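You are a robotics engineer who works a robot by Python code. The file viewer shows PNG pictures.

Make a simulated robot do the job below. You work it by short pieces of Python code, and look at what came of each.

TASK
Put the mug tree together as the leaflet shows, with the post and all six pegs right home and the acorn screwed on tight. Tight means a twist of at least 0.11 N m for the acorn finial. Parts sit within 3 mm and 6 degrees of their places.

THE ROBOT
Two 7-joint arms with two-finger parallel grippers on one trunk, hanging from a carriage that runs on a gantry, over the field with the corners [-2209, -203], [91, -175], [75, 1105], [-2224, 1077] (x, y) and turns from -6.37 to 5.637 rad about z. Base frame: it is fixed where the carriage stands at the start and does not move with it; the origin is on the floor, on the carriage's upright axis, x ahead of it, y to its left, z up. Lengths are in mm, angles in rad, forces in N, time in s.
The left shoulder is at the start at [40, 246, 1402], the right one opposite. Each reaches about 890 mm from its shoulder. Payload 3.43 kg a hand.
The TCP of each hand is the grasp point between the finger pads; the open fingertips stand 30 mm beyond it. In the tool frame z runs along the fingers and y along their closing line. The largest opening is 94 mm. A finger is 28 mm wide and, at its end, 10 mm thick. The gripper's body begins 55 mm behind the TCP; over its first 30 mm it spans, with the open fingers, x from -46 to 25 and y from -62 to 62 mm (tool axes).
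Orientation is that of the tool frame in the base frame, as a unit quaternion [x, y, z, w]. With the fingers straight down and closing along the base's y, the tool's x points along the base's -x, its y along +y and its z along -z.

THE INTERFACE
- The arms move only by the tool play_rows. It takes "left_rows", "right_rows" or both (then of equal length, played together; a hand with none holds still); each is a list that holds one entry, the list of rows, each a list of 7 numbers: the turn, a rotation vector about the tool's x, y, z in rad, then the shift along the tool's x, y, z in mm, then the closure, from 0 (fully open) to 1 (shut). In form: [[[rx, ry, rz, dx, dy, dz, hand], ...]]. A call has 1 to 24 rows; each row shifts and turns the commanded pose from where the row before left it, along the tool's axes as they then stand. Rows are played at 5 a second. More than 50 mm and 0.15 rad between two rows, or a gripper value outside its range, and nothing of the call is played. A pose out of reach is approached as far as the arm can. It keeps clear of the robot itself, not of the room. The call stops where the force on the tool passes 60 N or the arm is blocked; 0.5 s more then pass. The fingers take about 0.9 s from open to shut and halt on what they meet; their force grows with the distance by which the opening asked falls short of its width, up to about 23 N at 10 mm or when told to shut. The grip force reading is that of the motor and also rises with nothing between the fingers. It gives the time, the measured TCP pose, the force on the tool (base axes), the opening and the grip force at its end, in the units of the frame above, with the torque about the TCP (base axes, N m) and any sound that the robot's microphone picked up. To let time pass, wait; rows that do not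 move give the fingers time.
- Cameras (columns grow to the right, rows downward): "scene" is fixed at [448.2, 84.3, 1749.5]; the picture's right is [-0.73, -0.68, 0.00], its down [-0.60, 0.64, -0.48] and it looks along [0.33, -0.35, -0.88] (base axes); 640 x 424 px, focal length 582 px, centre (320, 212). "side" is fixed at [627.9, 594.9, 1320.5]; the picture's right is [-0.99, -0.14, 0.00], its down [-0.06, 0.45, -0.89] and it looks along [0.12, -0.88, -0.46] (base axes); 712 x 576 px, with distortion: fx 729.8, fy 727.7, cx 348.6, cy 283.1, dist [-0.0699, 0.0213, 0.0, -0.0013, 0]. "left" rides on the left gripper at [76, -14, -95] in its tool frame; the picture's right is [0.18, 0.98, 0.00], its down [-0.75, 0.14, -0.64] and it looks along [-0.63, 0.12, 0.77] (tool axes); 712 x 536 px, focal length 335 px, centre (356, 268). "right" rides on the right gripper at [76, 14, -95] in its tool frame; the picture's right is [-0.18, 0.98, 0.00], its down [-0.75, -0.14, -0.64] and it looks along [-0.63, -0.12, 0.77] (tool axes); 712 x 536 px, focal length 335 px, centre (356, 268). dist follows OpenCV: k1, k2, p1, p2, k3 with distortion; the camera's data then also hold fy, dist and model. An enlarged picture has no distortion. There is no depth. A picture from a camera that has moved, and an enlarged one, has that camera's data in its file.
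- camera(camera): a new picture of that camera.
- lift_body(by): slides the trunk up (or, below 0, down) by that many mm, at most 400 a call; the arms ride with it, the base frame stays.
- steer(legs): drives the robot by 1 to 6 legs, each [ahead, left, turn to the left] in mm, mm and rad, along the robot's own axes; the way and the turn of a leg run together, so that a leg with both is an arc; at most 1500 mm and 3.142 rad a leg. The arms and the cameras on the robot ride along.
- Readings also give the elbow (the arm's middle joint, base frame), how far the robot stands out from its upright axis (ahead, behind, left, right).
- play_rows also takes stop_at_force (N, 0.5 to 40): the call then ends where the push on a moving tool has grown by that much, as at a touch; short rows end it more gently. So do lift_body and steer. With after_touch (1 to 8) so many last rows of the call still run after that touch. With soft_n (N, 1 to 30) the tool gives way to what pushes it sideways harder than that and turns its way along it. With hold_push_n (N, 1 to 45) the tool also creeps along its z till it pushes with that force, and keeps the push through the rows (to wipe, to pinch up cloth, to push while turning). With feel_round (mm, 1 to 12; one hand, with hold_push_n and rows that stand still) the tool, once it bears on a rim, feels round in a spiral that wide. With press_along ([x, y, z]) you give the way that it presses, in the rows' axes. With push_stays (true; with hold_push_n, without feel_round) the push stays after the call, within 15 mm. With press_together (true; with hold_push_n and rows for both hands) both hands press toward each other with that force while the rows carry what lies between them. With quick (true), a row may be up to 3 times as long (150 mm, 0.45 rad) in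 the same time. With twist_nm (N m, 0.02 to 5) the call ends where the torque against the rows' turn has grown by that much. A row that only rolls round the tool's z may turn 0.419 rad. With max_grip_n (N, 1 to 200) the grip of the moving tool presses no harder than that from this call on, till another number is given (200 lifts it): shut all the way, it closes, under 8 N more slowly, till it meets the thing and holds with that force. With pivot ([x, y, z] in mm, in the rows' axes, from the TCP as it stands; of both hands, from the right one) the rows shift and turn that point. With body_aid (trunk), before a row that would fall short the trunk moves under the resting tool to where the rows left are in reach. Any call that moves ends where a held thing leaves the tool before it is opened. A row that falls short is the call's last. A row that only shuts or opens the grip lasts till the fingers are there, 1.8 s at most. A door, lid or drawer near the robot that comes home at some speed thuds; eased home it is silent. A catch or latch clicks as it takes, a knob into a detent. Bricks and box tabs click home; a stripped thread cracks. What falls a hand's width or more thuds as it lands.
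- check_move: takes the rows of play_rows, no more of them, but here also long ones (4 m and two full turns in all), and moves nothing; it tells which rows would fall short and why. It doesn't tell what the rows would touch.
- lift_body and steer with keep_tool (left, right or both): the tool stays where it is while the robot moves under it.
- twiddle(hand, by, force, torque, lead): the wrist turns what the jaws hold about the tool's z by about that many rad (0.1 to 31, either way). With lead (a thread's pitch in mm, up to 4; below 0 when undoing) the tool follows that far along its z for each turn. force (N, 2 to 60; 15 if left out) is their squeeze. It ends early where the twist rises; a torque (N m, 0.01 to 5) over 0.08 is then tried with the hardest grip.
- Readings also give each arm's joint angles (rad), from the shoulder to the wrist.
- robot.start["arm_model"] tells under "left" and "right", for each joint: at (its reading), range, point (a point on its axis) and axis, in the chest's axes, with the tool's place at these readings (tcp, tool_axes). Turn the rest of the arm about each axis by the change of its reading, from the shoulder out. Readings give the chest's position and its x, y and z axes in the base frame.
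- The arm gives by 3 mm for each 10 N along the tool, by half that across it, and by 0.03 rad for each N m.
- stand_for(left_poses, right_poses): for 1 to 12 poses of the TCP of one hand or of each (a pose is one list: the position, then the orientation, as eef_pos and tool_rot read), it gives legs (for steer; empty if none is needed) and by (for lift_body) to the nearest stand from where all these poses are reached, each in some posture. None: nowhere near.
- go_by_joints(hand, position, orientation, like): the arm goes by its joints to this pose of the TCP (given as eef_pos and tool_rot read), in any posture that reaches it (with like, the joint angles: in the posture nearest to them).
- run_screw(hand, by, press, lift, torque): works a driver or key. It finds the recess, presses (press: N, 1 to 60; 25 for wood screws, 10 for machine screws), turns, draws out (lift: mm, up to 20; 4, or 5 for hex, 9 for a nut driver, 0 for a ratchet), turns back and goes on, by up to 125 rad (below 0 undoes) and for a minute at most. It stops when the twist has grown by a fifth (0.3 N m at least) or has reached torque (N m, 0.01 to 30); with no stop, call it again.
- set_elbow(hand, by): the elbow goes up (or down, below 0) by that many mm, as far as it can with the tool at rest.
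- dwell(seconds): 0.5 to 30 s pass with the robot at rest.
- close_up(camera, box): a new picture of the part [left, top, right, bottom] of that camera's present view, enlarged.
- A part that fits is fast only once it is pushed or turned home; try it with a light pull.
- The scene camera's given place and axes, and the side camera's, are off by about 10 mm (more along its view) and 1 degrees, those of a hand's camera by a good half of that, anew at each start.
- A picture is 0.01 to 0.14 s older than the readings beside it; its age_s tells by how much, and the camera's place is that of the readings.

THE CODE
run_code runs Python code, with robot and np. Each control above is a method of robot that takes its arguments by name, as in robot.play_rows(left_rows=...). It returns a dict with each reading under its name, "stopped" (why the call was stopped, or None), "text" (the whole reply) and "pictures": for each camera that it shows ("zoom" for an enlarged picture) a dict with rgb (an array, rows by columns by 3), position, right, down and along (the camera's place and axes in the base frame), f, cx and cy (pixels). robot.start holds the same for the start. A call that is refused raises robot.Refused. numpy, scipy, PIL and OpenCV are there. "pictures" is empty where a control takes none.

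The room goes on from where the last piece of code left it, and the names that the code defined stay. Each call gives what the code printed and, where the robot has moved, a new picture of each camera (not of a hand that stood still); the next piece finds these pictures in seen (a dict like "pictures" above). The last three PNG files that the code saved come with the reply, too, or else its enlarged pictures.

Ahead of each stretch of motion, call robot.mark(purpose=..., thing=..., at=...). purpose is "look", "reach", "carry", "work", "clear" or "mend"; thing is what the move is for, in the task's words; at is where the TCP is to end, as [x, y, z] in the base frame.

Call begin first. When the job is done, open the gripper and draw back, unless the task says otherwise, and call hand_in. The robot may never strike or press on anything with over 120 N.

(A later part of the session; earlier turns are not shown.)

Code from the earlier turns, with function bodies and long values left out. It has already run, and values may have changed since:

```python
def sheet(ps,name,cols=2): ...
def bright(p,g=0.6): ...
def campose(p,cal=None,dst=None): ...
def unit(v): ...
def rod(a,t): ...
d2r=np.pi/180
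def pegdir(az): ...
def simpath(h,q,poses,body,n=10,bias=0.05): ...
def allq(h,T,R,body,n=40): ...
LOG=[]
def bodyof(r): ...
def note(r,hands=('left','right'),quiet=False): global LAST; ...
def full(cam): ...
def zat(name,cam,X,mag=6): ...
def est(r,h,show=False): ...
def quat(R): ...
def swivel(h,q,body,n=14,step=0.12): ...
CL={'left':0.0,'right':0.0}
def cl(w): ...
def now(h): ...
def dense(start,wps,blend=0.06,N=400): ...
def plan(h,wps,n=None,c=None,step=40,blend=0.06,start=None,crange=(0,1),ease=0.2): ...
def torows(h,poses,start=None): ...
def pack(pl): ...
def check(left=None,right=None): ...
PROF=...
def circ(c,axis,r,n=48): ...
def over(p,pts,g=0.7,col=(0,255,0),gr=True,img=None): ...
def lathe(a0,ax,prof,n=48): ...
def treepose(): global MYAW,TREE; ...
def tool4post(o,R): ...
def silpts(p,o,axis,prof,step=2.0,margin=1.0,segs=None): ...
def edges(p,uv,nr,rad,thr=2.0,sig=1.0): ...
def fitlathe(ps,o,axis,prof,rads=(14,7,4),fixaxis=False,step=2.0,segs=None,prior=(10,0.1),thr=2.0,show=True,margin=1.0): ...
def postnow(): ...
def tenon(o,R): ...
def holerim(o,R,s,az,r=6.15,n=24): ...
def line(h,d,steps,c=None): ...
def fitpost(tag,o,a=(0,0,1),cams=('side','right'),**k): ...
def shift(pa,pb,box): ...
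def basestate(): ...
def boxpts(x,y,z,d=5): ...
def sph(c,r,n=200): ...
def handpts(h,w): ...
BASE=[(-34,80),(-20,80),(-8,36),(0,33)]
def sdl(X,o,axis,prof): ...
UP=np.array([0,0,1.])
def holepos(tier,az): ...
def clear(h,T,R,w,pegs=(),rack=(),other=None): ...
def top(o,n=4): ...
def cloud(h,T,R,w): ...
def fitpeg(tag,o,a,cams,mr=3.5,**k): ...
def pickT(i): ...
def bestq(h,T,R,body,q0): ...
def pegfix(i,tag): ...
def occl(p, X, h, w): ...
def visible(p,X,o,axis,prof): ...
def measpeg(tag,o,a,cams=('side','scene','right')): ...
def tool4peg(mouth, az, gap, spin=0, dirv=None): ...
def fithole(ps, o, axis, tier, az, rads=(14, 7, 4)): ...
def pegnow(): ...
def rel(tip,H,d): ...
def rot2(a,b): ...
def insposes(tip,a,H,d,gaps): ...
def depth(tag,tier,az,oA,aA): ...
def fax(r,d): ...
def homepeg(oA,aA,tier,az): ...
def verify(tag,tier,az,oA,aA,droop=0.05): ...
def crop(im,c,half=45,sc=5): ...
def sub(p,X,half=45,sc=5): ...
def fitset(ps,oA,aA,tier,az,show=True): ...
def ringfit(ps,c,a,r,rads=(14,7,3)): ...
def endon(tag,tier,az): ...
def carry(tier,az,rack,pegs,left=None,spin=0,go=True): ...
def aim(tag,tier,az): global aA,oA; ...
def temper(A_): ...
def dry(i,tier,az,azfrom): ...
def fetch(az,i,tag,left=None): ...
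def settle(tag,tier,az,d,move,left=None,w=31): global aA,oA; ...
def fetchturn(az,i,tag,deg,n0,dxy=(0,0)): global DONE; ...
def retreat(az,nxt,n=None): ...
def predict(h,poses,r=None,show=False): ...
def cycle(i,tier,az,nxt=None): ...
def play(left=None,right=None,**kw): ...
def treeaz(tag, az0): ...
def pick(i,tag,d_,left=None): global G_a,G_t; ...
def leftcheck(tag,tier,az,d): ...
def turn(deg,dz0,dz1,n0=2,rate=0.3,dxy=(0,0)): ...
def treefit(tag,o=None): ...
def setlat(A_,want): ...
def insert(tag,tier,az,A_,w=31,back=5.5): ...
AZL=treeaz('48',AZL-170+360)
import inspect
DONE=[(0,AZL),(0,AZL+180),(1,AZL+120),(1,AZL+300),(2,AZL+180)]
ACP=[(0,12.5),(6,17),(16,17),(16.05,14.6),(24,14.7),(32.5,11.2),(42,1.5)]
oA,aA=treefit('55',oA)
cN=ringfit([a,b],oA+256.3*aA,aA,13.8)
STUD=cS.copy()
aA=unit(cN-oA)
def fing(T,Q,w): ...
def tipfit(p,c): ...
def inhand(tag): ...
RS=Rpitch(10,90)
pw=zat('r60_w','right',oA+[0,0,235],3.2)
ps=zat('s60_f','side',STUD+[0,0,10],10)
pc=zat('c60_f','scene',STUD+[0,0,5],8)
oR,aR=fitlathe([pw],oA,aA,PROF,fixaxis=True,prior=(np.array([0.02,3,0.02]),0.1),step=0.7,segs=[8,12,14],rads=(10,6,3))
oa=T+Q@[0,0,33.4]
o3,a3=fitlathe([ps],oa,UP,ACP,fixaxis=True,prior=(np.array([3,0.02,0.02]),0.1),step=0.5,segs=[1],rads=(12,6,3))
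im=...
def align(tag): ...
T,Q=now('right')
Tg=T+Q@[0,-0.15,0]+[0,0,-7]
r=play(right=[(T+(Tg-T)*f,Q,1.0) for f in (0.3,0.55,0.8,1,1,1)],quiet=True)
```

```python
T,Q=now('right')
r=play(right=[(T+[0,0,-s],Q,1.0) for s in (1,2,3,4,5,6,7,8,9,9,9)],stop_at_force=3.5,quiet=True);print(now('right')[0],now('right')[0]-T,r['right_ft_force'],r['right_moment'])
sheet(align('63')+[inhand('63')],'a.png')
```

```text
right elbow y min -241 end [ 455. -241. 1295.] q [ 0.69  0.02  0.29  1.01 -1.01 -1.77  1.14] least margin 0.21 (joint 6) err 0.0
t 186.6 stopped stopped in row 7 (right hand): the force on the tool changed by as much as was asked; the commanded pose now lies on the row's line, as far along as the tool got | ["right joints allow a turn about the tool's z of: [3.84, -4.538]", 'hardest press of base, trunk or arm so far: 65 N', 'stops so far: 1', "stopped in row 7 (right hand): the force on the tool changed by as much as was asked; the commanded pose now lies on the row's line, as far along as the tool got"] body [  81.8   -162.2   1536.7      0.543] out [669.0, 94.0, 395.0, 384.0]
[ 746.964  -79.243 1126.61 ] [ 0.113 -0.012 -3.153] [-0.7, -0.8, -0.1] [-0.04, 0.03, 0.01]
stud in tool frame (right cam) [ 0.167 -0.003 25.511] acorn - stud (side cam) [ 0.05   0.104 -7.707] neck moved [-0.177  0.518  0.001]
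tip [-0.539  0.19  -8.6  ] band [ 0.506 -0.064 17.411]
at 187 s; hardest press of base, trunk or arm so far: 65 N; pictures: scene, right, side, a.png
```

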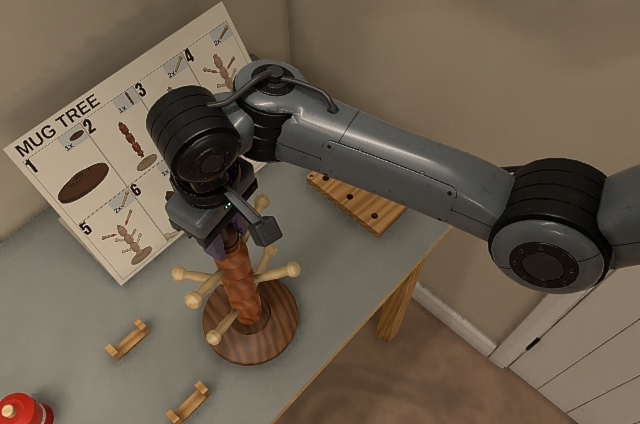

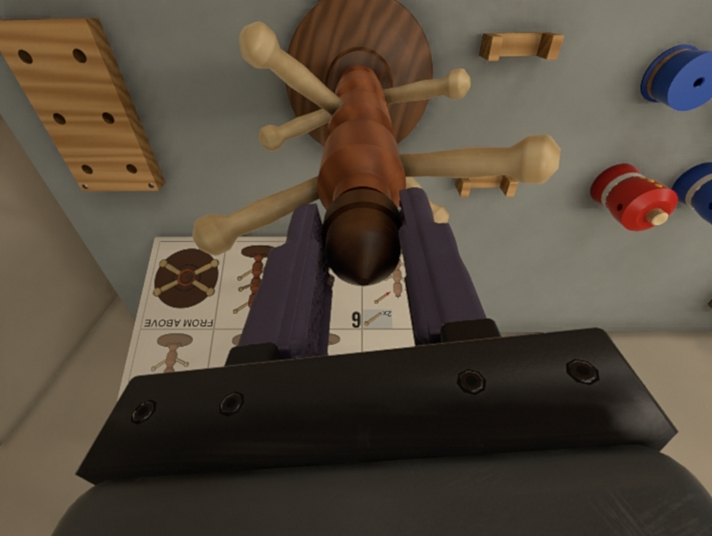

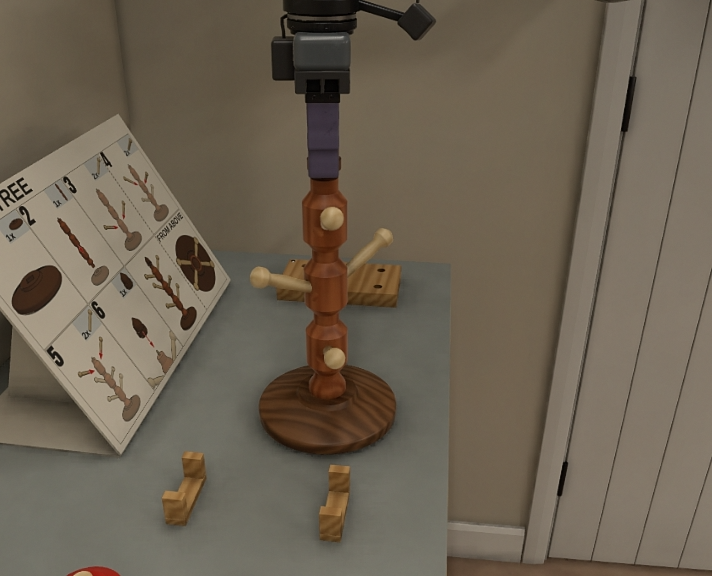

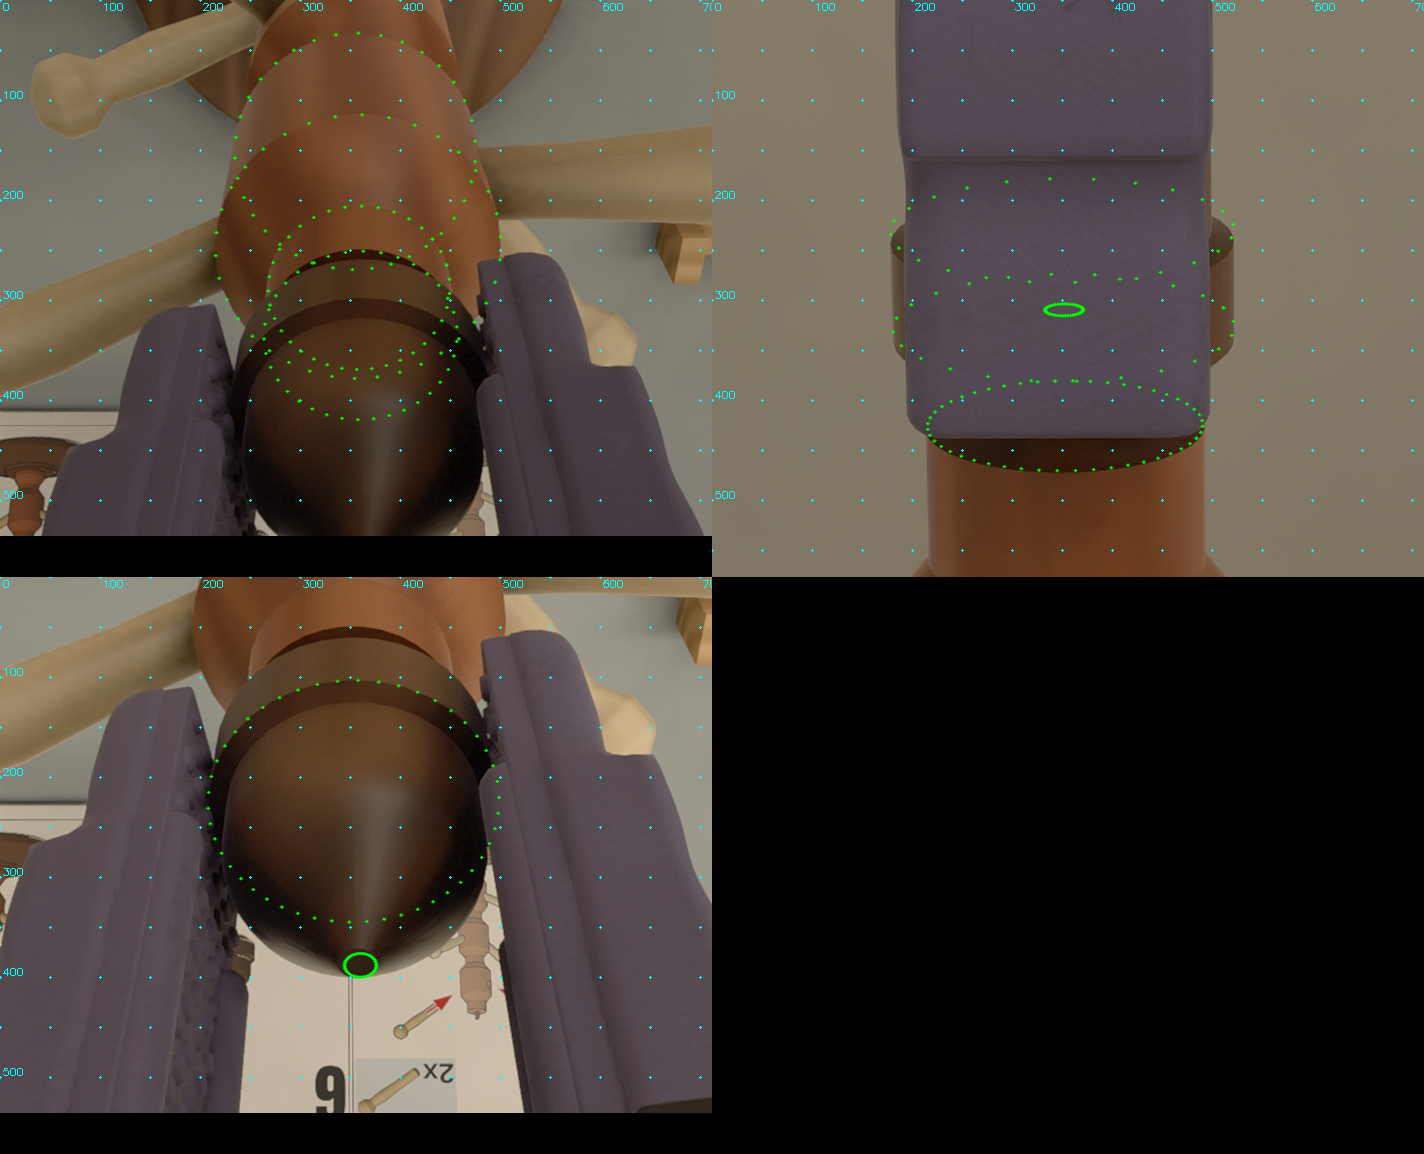

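```python
robot.mark(purpose='work',thing='acorn finial',at=(cN+[0,0,33.4]).tolist())
r=note(robot.twiddle(hand='right',by=9.5,force=15,torque=0.16,lead=1.0));CL['right']=cl(r['right_grip_width'])
print(r['text'])
ps=zat('s64_f','side',STUD+[0,0,6],8);pa=zat('r64_ac','right',STUD+[0,0,12],3.5)
sheet([over(ps,lathe(cN,UP,ACP,24)+[circ(cN,UP,13.8)]),over(pa,lathe(cN,UP,ACP,24)),bright(full('side'),0.8),bright(full('scene'),0.8)],'a.png')
```

```text
left [ 536.5  294.3 1380.7] d eef/fk/cam [-0.1  0.   0.1] [-0.3 -0.3 -0.4] [0.4 0.3 0.3] rot mrad [-0.1  0.2  0.5] [ 0.4 -0.6 -0.6]
   F [0.3, 0.2, 0.0] M [0.04, 0.02, -0.01] w 42.3 g 0.0 q [2.091, 0.267, -2.201, 1.288, -1.161, 0.482, -1.803] elb [210.4, 280.2, 1688.2]
right [ 745.9  -80.6 1124.5] d eef/fk/cam [ 0.  -0.2  0.9] [0.2 0.1 0.2] [-0.2  0.1 -1. ] rot mrad [ 0.3  0.5 -2. ] [-0.9 -1.5  2.3]
   F [0.0, -0.3, 0.1] M [0.0, 0.02, -0.01] w 51.2 g 0.1 q [0.75, 0.035, -0.258, 0.913, 1.278, -1.775, 2.492] elb [460.5, -224.2, 1309.8]
t 207.3 stopped None | ['hardest press of base, trunk or arm so far: 65 N', 'stops so far: 1', 'fingers rolled: 9.495', 'strokes: 4'] body [  81.9   -162.1   1536.5      0.543] out [699.0, 94.0, 395.0, 344.0]
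time_s: 207.3
left_eef_pos: [536.4, 294.3, 1380.8]
left_tool_rot: [0.937, -0.34, 0.045, -0.06]
left_ft_force: [0.3, 0.2, 0.0]
left_mean force: [-0.21, 0.12, 0.13]
left_moment: [0.04, 0.02, -0.01]
left_grip_width: 42.3
left_finger_force: 0.0
left_joint angles: [2.091, 0.267, -2.201, 1.288, -1.161, 0.482, -1.803]
left_elbow: [210.4, 280.2, 1688.2]
right_eef_pos: [745.9, -80.8, 1125.4]
right_tool_rot: [0.999, 0.046, 0.005, -0.002]
right_ft_force: [0.0, -0.3, 0.1]
right_mean force: [-0.09, -0.33, -0.22]
right_moment: [0.0, 0.02, -0.01]
right_grip_width: 51.2
right_finger_force: 0.1
right_joint angles: [0.75, 0.035, -0.258, 0.913, 1.278, -1.775, 2.492]
right_elbow: [460.5, -224.2, 1309.8]
trunk travel left (down, up): [-770.0, 11.0]
robot x, y, heading: [86.4, -161.6, 0.54]
stands out: [699.0, 94.0, 395.0, 344.0]
chest position: [81.9, -162.1, 1536.5]
chest axes: [[0.856, 0.517, 0.0], [-0.517, 0.856, 0.0], [0.0, 0.0, 1.0]]
hardest press of base, trunk or arm so far: 65 N
stops so far: 1
fingers rolled: 9.495
strokes: 4
at 207 s; hardest press of base, trunk or arm so far: 65 N; pictures: scene, right, side, a.png
```

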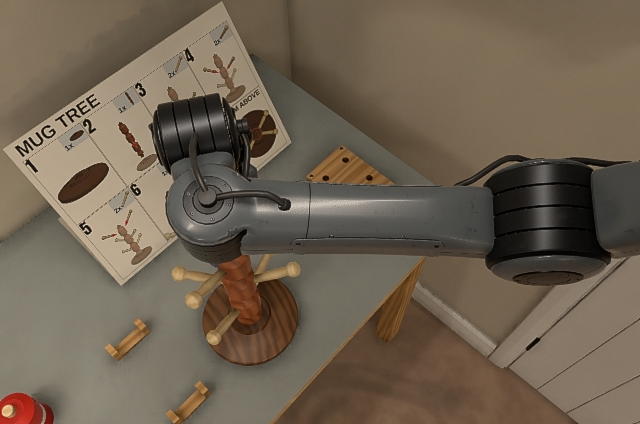

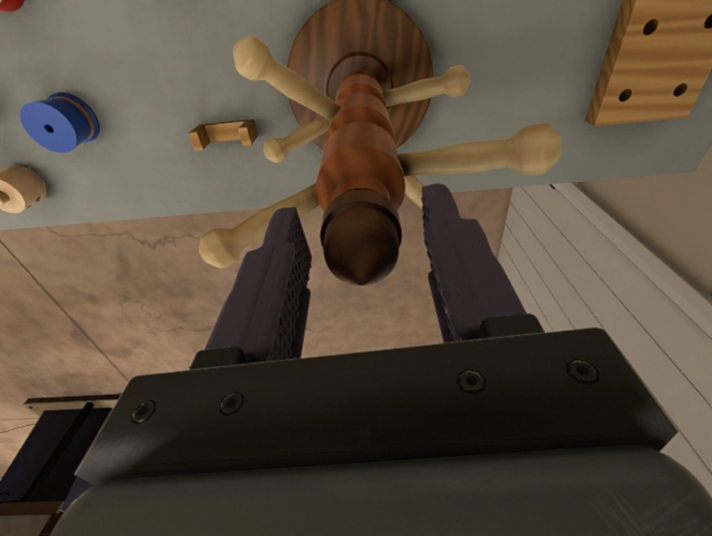

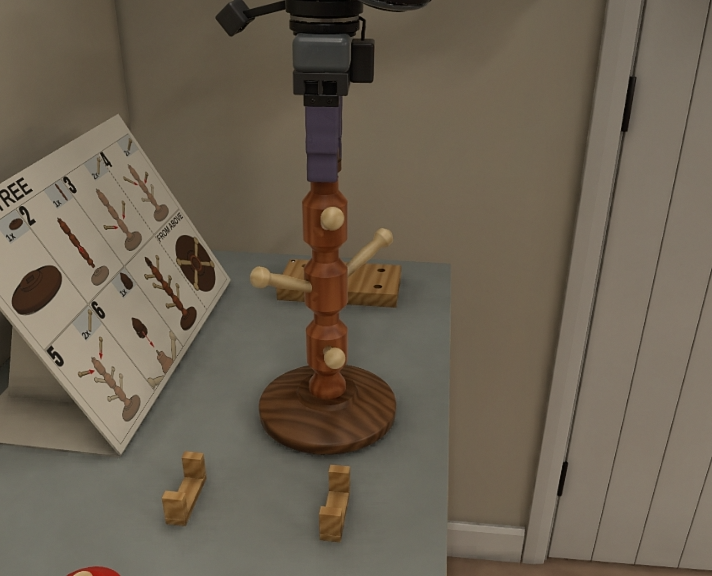

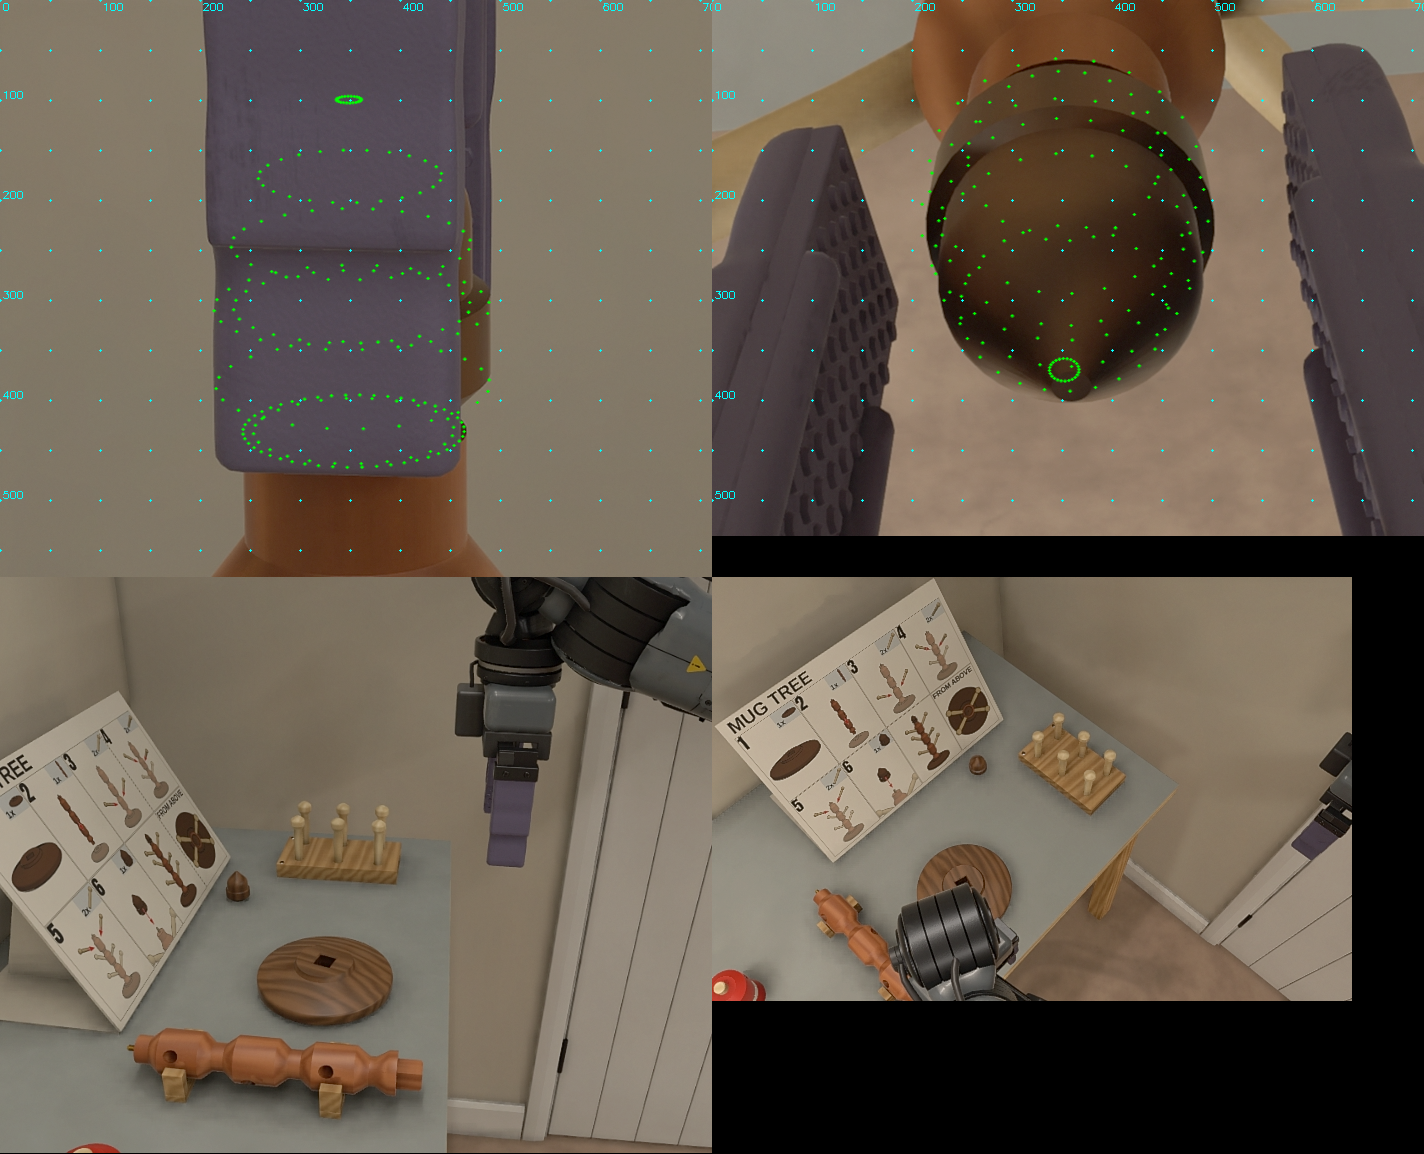

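```python
robot.mark(purpose='work',thing='acorn finial',at=(cN+[0,0,33.4]).tolist())
r=note(robot.twiddle(hand='right',by=20,force=15,torque=0.18,lead=1.0));CL['right']=cl(r['right_grip_width'])
ps=zat('s65_f','side',STUD+[0,0,6],8);pa=zat('r65_ac','right',STUD+[0,0,12],3.5);pb=zat('s65_b','side',oA+[0,0,10],5)
sheet([over(ps,lathe(cN,UP,ACP,24)+[circ(cN,UP,13.8)]),over(pa,lathe(cN,UP,ACP,24)),over(pb,lathe(oA,UP,PROF[:4],24)+lathe(oA,UP,BASE,36))],'a.png')
```

```text
left [ 536.4  294.3 1380.7] d eef/fk/cam [-0.1 -0.1  0. ] [-0.3 -0.3 -0.4] [0.4 0.3 0.4] rot mrad [-0.1  0.1  0.5] [ 0.3 -0.6 -0.6]
   F [0.0, -0.2, -0.4] M [0.0, 0.0, 0.04] w 42.3 g 0.2 q [2.091, 0.267, -2.201, 1.288, -1.161, 0.482, -1.803] elb [210.4, 280.2, 1688.2]
right [ 746.1  -81.1 1122.3] d eef/fk/cam [-0.4  0.3 -0.5] [0.2 0.4 0.1] [ 0.3 -0.7  0.3] rot mrad [-0.  -0.7 -1.6] [-0.4  1.   1.7]
   F [0.3, 0.4, 0.9] M [-0.02, 0.01, 0.01] w 51.0 g 0.0 q [0.656, 0.056, -0.209, 1.072, 0.906, -1.773, 1.477] elb [447.4, -244.2, 1285.9]
t 251.4 stopped the twist at the wrist rose to the torque asked for | ['hardest press of base, trunk or arm so far: 65 N', 'stops so far: 1', 'fingers rolled: 15.272', 'strokes: 7', 'stopped: the twist at the wrist rose to the torque asked for'] body [  81.8   -162.1   1536.5      0.543] out [694.0, 94.0, 395.0, 327.0]
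at 251 s; hardest press of base, trunk or arm so far: 65 N; pictures: scene, right, side, a.png
```

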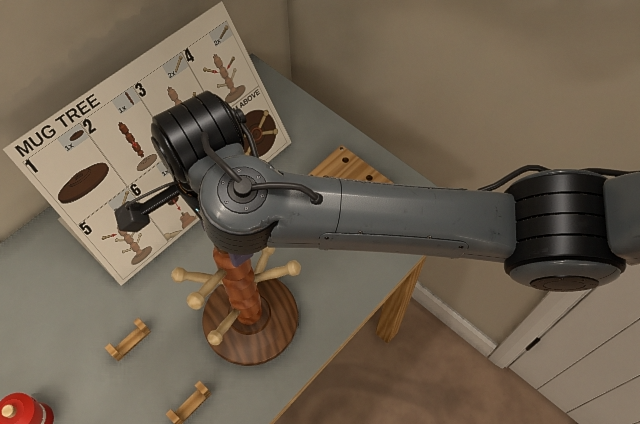

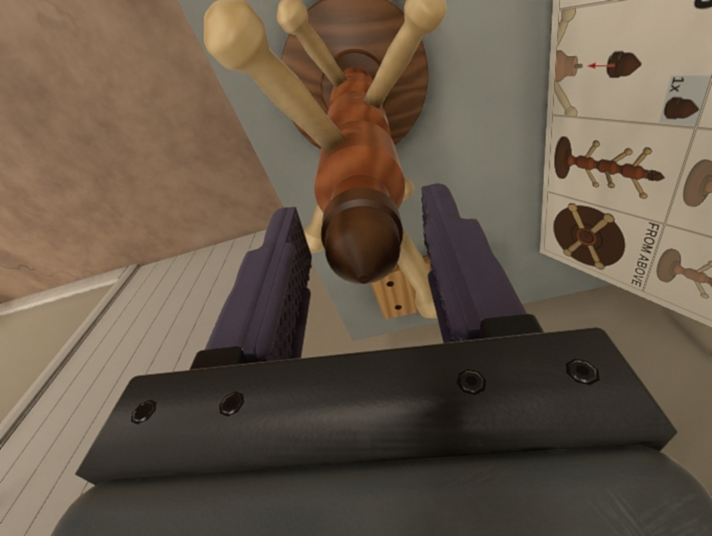

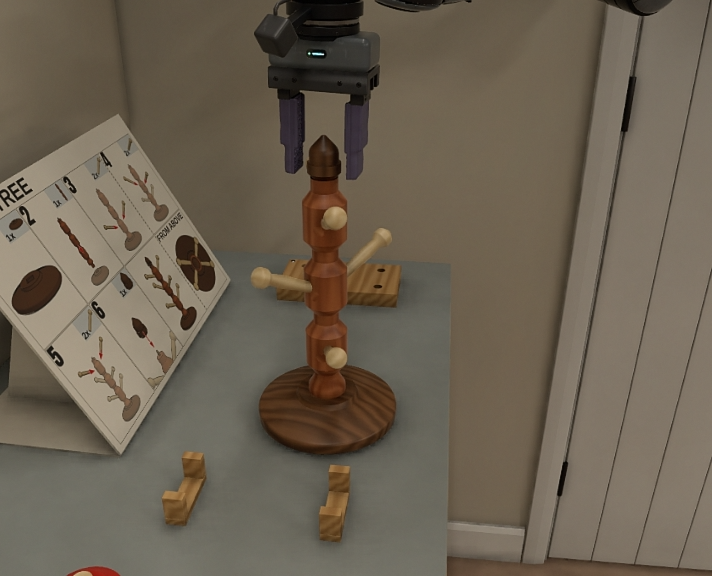

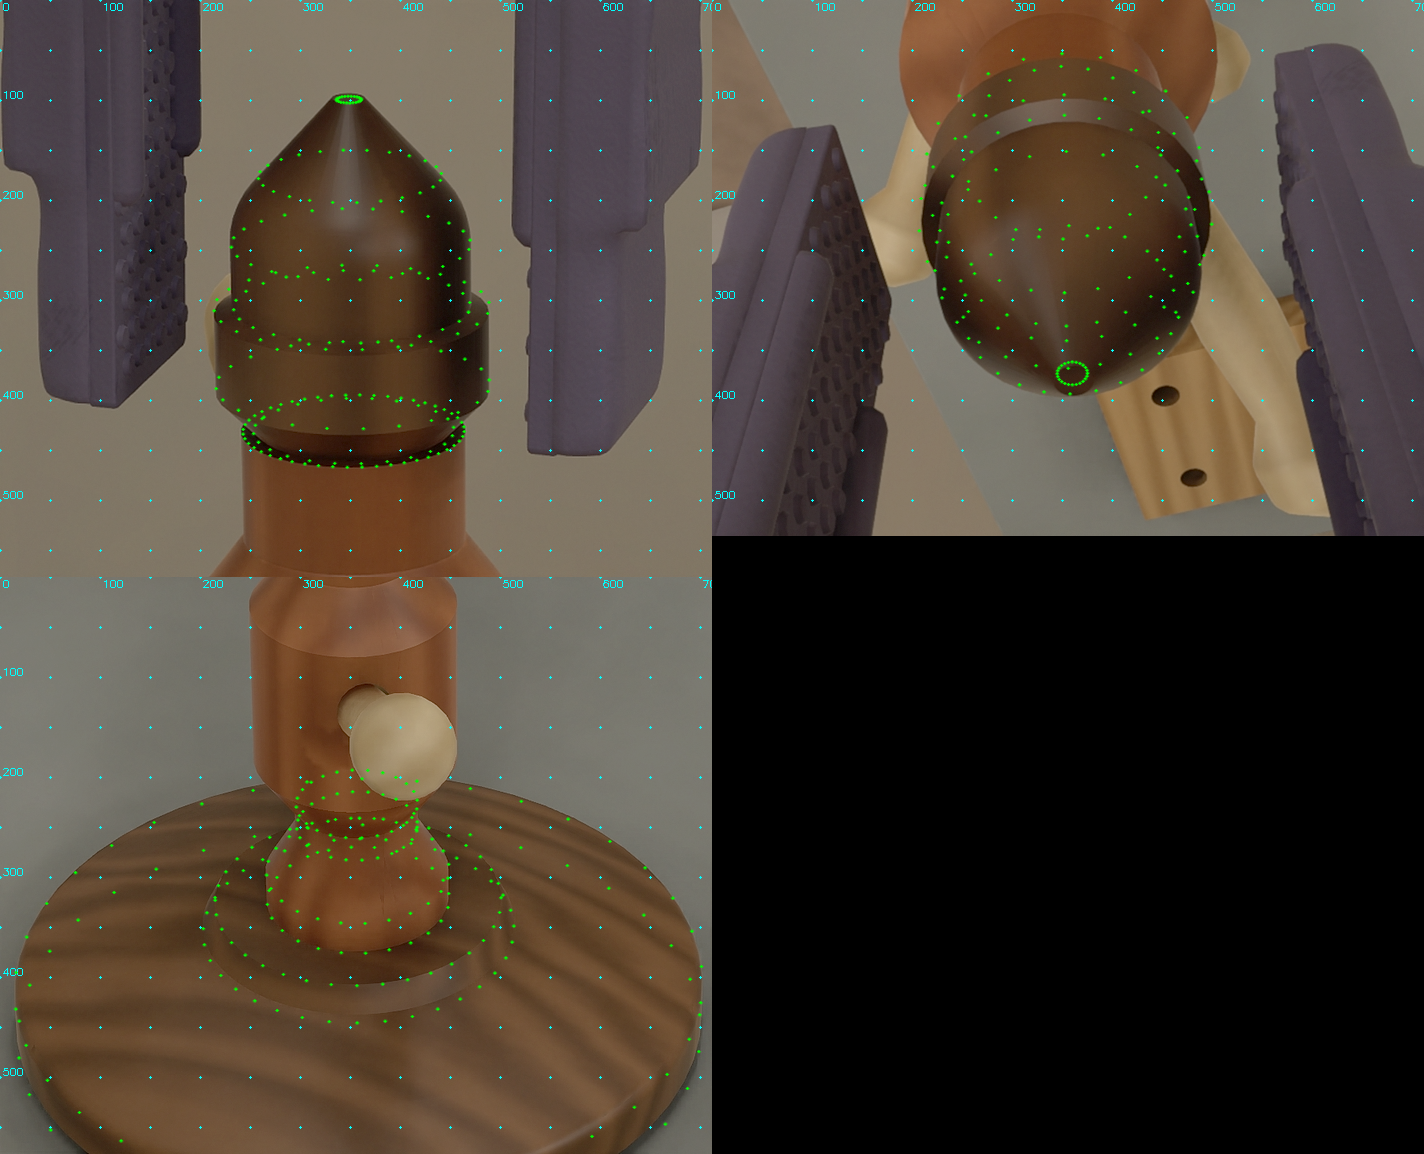

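```python
for r_ in LOG:
    if 11<r_['right_grip_width']<16: print(r_['time_s'],np.round(r_['right_eef_pos'],1),r_['right_ft_force'],round(float(np.linalg.norm(r_['right_ft_force'])),1),(r_['stopped'] or '')[:70])
print([l for r_ in LOG for l in r_['text'].split('\n') if 'sound' in l or 'heard' in l or 'click' in l or 'crack' in l or 'thud' in l])
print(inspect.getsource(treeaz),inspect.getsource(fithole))
```

```text
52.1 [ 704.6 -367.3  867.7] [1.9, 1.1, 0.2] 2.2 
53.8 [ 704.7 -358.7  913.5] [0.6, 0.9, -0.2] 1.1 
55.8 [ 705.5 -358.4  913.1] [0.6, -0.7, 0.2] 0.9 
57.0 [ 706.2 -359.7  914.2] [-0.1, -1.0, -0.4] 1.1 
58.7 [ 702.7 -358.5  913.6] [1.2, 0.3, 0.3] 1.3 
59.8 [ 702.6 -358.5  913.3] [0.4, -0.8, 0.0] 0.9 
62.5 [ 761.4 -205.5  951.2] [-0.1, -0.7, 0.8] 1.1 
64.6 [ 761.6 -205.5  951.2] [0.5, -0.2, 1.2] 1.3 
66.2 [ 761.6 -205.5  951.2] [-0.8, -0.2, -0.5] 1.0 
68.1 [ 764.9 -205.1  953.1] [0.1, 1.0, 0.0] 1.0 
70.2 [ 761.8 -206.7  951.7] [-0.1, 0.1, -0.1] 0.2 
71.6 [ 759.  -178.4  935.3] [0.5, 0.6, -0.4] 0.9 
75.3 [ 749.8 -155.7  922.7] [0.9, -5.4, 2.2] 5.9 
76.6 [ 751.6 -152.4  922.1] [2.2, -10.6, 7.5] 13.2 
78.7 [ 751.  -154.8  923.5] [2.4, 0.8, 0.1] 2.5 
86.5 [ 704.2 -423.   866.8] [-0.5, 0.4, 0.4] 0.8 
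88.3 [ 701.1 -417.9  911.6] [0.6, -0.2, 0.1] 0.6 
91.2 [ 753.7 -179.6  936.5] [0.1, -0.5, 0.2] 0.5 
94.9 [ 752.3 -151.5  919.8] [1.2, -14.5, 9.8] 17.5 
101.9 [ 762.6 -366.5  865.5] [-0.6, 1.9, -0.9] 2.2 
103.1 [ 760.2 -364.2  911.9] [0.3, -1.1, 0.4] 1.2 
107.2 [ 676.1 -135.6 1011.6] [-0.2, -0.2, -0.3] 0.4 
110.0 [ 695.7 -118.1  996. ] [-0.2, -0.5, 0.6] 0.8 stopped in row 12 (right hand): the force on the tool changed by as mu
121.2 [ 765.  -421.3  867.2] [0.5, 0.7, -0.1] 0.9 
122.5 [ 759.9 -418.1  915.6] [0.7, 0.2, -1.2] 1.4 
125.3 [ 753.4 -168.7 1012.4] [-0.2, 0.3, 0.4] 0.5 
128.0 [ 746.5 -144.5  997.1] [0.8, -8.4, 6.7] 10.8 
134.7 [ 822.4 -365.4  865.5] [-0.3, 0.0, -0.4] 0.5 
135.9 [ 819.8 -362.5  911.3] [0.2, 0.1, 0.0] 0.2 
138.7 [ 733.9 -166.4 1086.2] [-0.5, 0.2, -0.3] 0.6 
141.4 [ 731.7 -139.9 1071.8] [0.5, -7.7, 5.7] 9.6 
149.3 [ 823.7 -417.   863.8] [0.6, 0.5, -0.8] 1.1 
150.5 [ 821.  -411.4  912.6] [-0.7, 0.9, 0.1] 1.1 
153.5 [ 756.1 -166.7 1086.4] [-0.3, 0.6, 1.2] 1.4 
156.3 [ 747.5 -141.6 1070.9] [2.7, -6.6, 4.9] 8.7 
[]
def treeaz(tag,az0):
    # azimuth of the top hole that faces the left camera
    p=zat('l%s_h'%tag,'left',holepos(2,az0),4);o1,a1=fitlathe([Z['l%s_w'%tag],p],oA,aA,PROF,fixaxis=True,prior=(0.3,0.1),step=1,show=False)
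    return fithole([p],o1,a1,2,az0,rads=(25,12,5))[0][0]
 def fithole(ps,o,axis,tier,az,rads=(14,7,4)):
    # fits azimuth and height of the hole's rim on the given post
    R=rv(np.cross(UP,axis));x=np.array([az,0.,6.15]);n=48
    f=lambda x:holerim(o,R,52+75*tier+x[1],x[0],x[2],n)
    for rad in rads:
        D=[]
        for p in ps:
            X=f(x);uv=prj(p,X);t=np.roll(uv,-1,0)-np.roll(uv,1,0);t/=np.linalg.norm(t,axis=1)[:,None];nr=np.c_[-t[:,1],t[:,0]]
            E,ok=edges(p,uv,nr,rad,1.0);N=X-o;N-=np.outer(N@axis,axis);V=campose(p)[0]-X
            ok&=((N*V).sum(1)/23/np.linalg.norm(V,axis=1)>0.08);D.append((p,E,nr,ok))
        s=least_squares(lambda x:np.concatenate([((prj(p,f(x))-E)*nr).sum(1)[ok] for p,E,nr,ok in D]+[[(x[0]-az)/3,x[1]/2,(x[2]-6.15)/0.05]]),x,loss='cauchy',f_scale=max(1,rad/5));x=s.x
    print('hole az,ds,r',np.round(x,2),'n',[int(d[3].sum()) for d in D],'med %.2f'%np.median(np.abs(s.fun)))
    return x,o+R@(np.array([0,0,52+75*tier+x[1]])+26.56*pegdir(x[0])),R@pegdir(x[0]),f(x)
at 251 s; hardest press of base, trunk or arm so far: 65 N; pictures: none, as the robot has not moved
```

```python
T,Q=now('right');print(np.round(Q,2))
KEEP={}
AZ2=AZL-2.2
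for t_,a_ in [(2,AZ2+180),(1,AZ2+120),(0,AZ2+180)]:
    o,dd=homepeg(oA,aA,t_,a_);KEEP[(t_,round(a_))]=zat('r66_p%d'%t_,'right',o+40*dd,2.6 if t_==2 else 4)
back=-Q[:,0]*[1,1,0];Te=T+150*back+[0,0,75]
pr=plan('right',[(T+[0,0,42]+12*back,Q),(Te,Q)],step=38,blend=0.08)
E,Qs=predict('right',pr)
ca=[min(sdl(t+P@R.T,cN,UP,ACP).min() for P in handpts('right',51).values()) for t,R,c in pr];print(np.round(ca,1))
cs=[top(clear('right',t,R,51,pegs=DONE),1)[0] for t,R,c in pr];print(cs)
c=check(None,pr)
if 'every row' in c['text'] and min(ca)>6 and min(x[1] for x in cs)>8:
    robot.mark(purpose='clear',thing='acorn finial',at=Te.tolist());r=play(right=pr)
```

```text
[[ 0.12  0.99  0.02]
 [ 0.99 -0.12 -0.  ]
 [ 0.    0.02 -1.  ]]
right elbow y min -315 end [ 392. -300. 1235.] q [ 0.36  0.15  0.21  1.67  0.13 -2.01  1.87] least margin 0.00 (joint 6) err 15.9
[  8.3  17.4  36.1  62.7  91.8 121.3 136.6]
[('finger-post', 20.8), ('finger-post', 43.2), ('finger-peg2@284', 53.9), ('finger-peg2@284', 60.7), ('finger-peg2@284', 72.2), ('finger-peg2@284', 90.4), ('finger-peg2@284', 102.0)]
check: right hand would fall short: row 6, 7 (row 6: joint 6 at its end (1 is at the shoulder); short by 27.0 mm and 0.0 rad; another posture of the arm reaches the last pose; with body_aid the robot looks for a place from which the rows are in reach)
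at 251 s; hardest press of base, trunk or arm so far: 65 N; pictures: scene, side, 732_zoom.png, 733_zoom.png, 734_zoom.png
```

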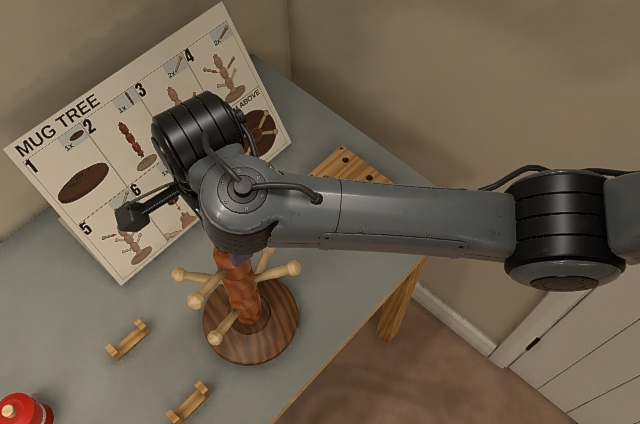

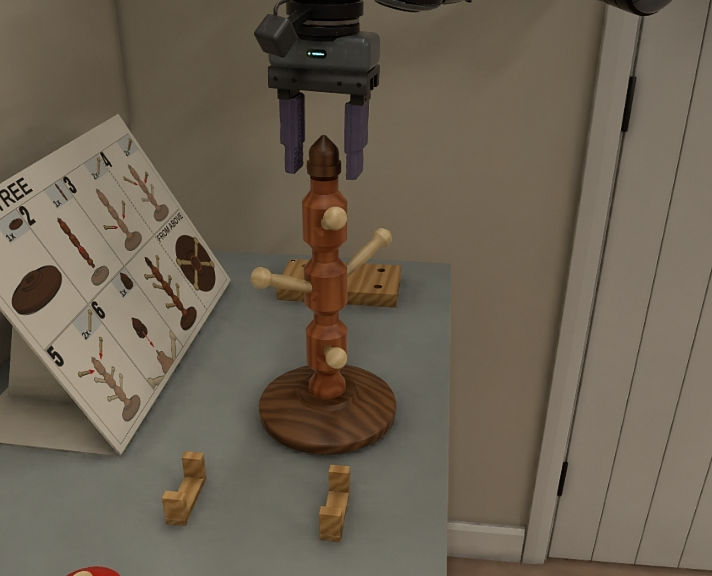

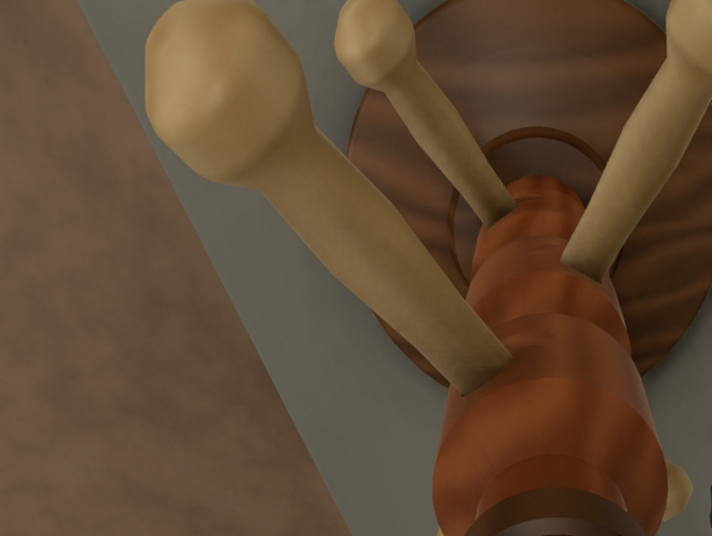

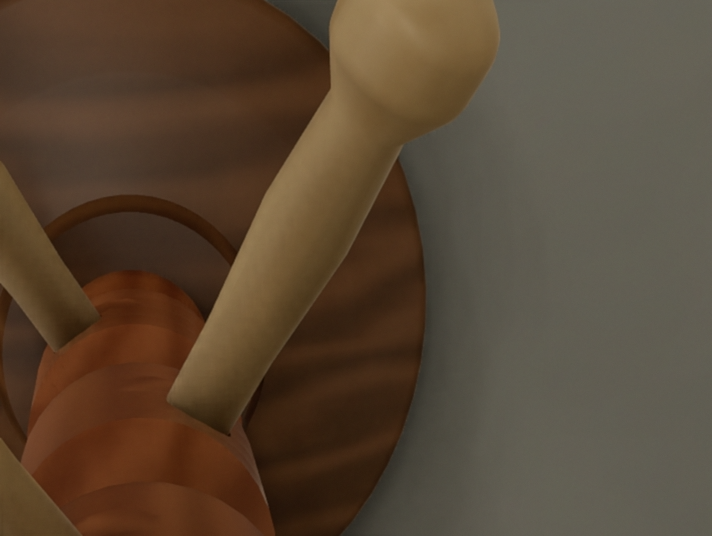

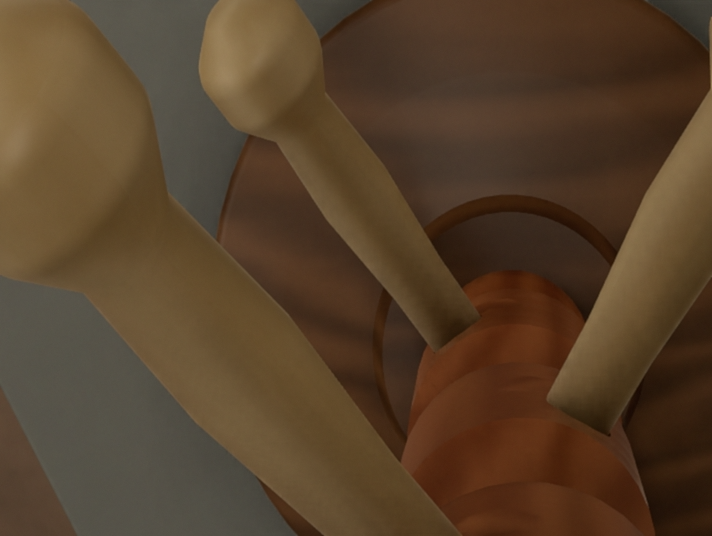

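```python
Te=np.array([785,-240,1205.]);Re=rod(np.array([0,1.,0]),-0.45)@Q
pr=plan('right',[(T+[0,0,46]+12*back,Q),(Te,Re)],step=38,blend=0.06)
E,Qs=predict('right',pr)
ca=[min(sdl(t+P@R.T,cN,UP,ACP).min() for P in handpts('right',51).values()) for t,R,c in pr];print(np.round(ca,1))
cs=[top(clear('right',t,R,51,pegs=DONE),1)[0] for t,R,c in pr];print(cs)
c=check(None,pr)
if 'every row' in c['text'] and min(ca)>6 and min(x[1] for x in cs)>8:
    robot.mark(purpose='clear',thing='acorn finial',at=Te.tolist());r=play(right=pr)
```

```text
right elbow y min -365 end [ 420. -365. 1246.] q [ 0.36  0.32 -0.08  1.67  1.02 -1.66  1.27] least margin 0.07 (joint 6) err 0.0
[  8.8  18.1  32.5  58.9  89.8 122.1 139.1]
[('finger-post', 22.2), ('finger-post', 47.1), ('finger-post', 58.3), ('finger-peg2@284', 63.8), ('finger-peg2@284', 70.3), ('finger-peg2@284', 87.4), ('finger-peg2@284', 99.5)]
check: every row is in reach
right elbow y min -365 end [ 420. -365. 1246.] q [ 0.36  0.32 -0.08  1.67  1.02 -1.66  1.27] least margin 0.07 (joint 6) err 0.0
left [ 536.5  294.4 1380.7] d eef/fk/cam [-0.1 -0.1  0. ] [-0.2 -0.1 -0.4] [0.3 0.2 0.4] rot mrad [ 1.  -0.3  0.6] [-0.4 -0.4 -0.6]
   F [0.5, -0.3, -0.1] M [-0.02, -0.02, 0.03] w 42.3 g 0.1 q [2.091, 0.267, -2.201, 1.288, -1.161, 0.48, -1.803] elb [210.4, 280.2, 1688.2]
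right [ 784.7 -239.  1204. ] d eef/fk/cam [-0.5 -0.9  0.6] [-0.   0.3 -0.4] [ 0.6  0.6 -0.3] rot mrad [ 0.9  0.7 -0.1] [-0.2  0.1  0.6]
   F [0.2, 0.9, 0.0] M [-0.02, -0.02, 0.05] w 51.0 g 0.1 q [0.363, 0.312, -0.086, 1.665, 1.016, -1.653, 1.278] elb [418.4, -365.4, 1247.5]
t 253.4 stopped None | ["right joints allow a turn about the tool's z of: [2.094, -6.109]", 'hardest press of base, trunk or arm so far: 65 N', 'stops so far: 1'] body [  81.8   -162.2   1536.5      0.543] out [669.0, 94.0, 395.0, 467.0]
at 253 s; hardest press of base, trunk or arm so far: 65 N; pictures: scene, right, side
```

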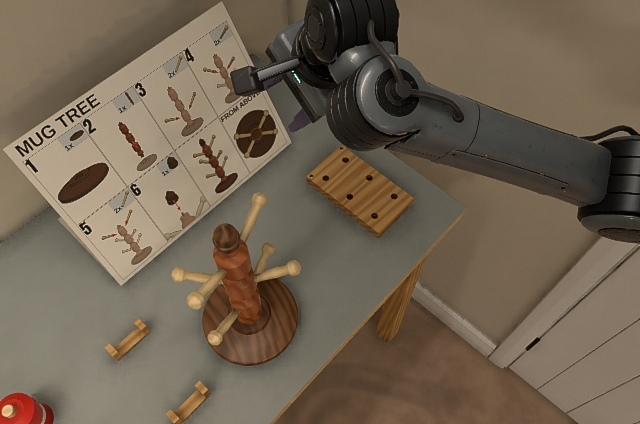

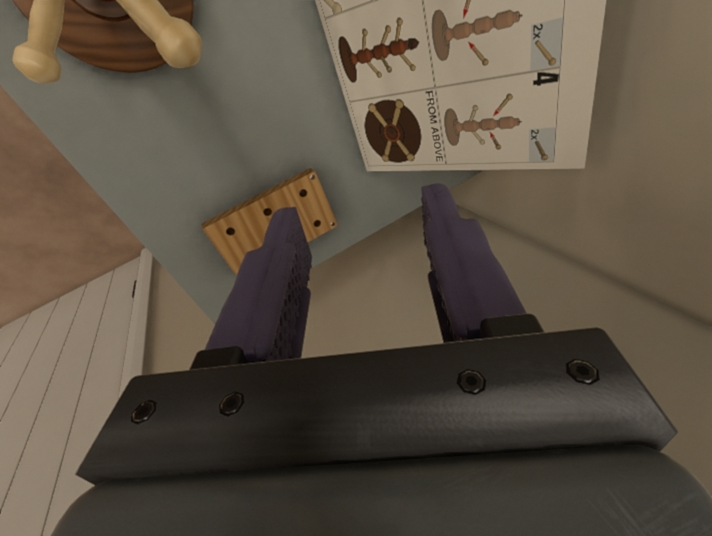

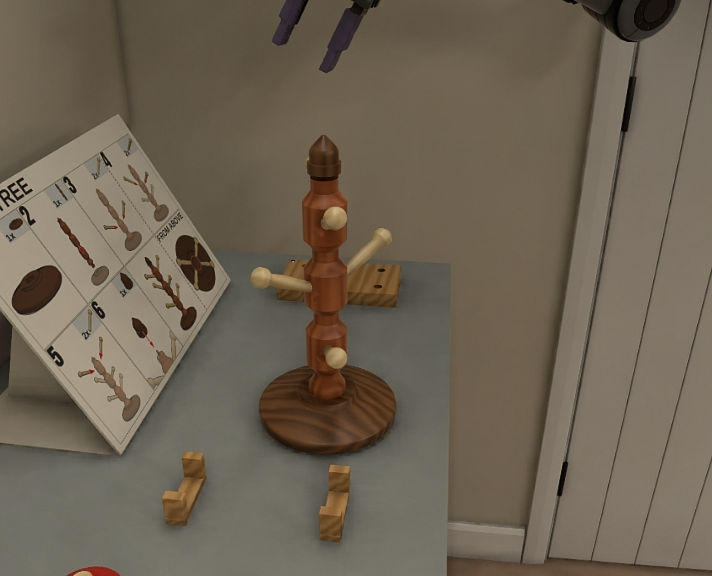

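```python
ps=[zat('s70_a','side',oA+[0,0,50],4),zat('s70_b','side',oA+[0,0,190],4),zat('c70_a','scene',oA+[0,0,150],4)]
oF,aF=fitlathe(ps,oA,aA,PROF,rads=(10,6,4),prior=(10,0.1))
pa=[zat('s70_ac','side',cN+[0,0,15],9),zat('c70_ac','scene',cN+[0,0,20],9)]
oC,aC=fitlathe(pa,oF+256.3*aF,aF,ACP,step=0.5,margin=0.5,segs=[1,3,4,5],prior=(5,0.1));print('acorn vs neck top',oC-oF-256.3*aF,'tilt deg',np.arccos(aC@aF)/d2r)
ims=[]
for t_,a_ in [(0,AZ2),(0,AZ2+180),(1,AZ2+120),(1,AZ2+300),(2,AZ2),(2,AZ2+180)]:
    o,dd=homepeg(oF,aF,t_,a_);P=[zat('c70_%d_%d'%(t_,a_),'scene',o+35*dd,6)]
    if a_!=AZ2: P.append(zat('s70_%d_%d'%(t_,a_),'side',o+35*dd,7))
    else: P.append(zat('r70_%d_%d'%(t_,a_),'right',o+45*dd,4))
    if (t_,round(a_)) in KEEP: P.append(KEEP[(t_,round(a_))])
    ims.append(fitset(P,oF,aF,t_,a_)[0])
oA,aA=oF,aF
e=[endon('70a',2,AZ2+180),endon('70b',0,AZ2+180)]
sheet(ims,'a.png',cols=3);sheet(e+[bright(pa[0],0.6),bright(zat('s70_f','side',oF+[0,0,8],9),0.6)],'b.png')
```

```text
fit [746.61 -79.7  833.3 ] [ 0.    -0.001  1.   ] n [116, 126, 124] med px 0.60 moved [0.19 0.15 0.2 ]
fit [ 746.41  -78.37 1088.6 ] [ 0.021 -0.111  0.994] n [105, 43] med px 0.74 moved [-0.28  1.58 -1.  ]
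acorn vs neck top [-0.275  1.583 -1.002] tilt deg 6.4339688325662046
tier 0 az 283: out 5.41 mm, droop 11.63 deg, side -2.55 deg n [49, 10] med 1.23
tier 0 az 463: out -3.11 mm, droop -9.97 deg, side 1.33 deg n [62, 0, 46] med 1.04
tier 1 az 403: out -2.49 mm, droop -4.61 deg, side 0.49 deg n [16, 172, 23] med 0.83
tier 1 az 583: out 0.13 mm, droop -1.74 deg, side 0.78 deg n [67, 63] med 1.42
tier 2 az 283: out 0.43 mm, droop -1.85 deg, side -0.24 deg n [54, 7] med 1.57
tier 2 az 463: out 1.84 mm, droop -3.34 deg, side 0.31 deg n [58, 0, 16] med 0.94
knob [60.    1.   -4.26] droop deg -3.39 side 0.80
knob [60.    1.81 -3.71] droop deg -2.95 side 1.44
at 253 s; hardest press of base, trunk or arm so far: 65 N; pictures: a.png, b.png
```

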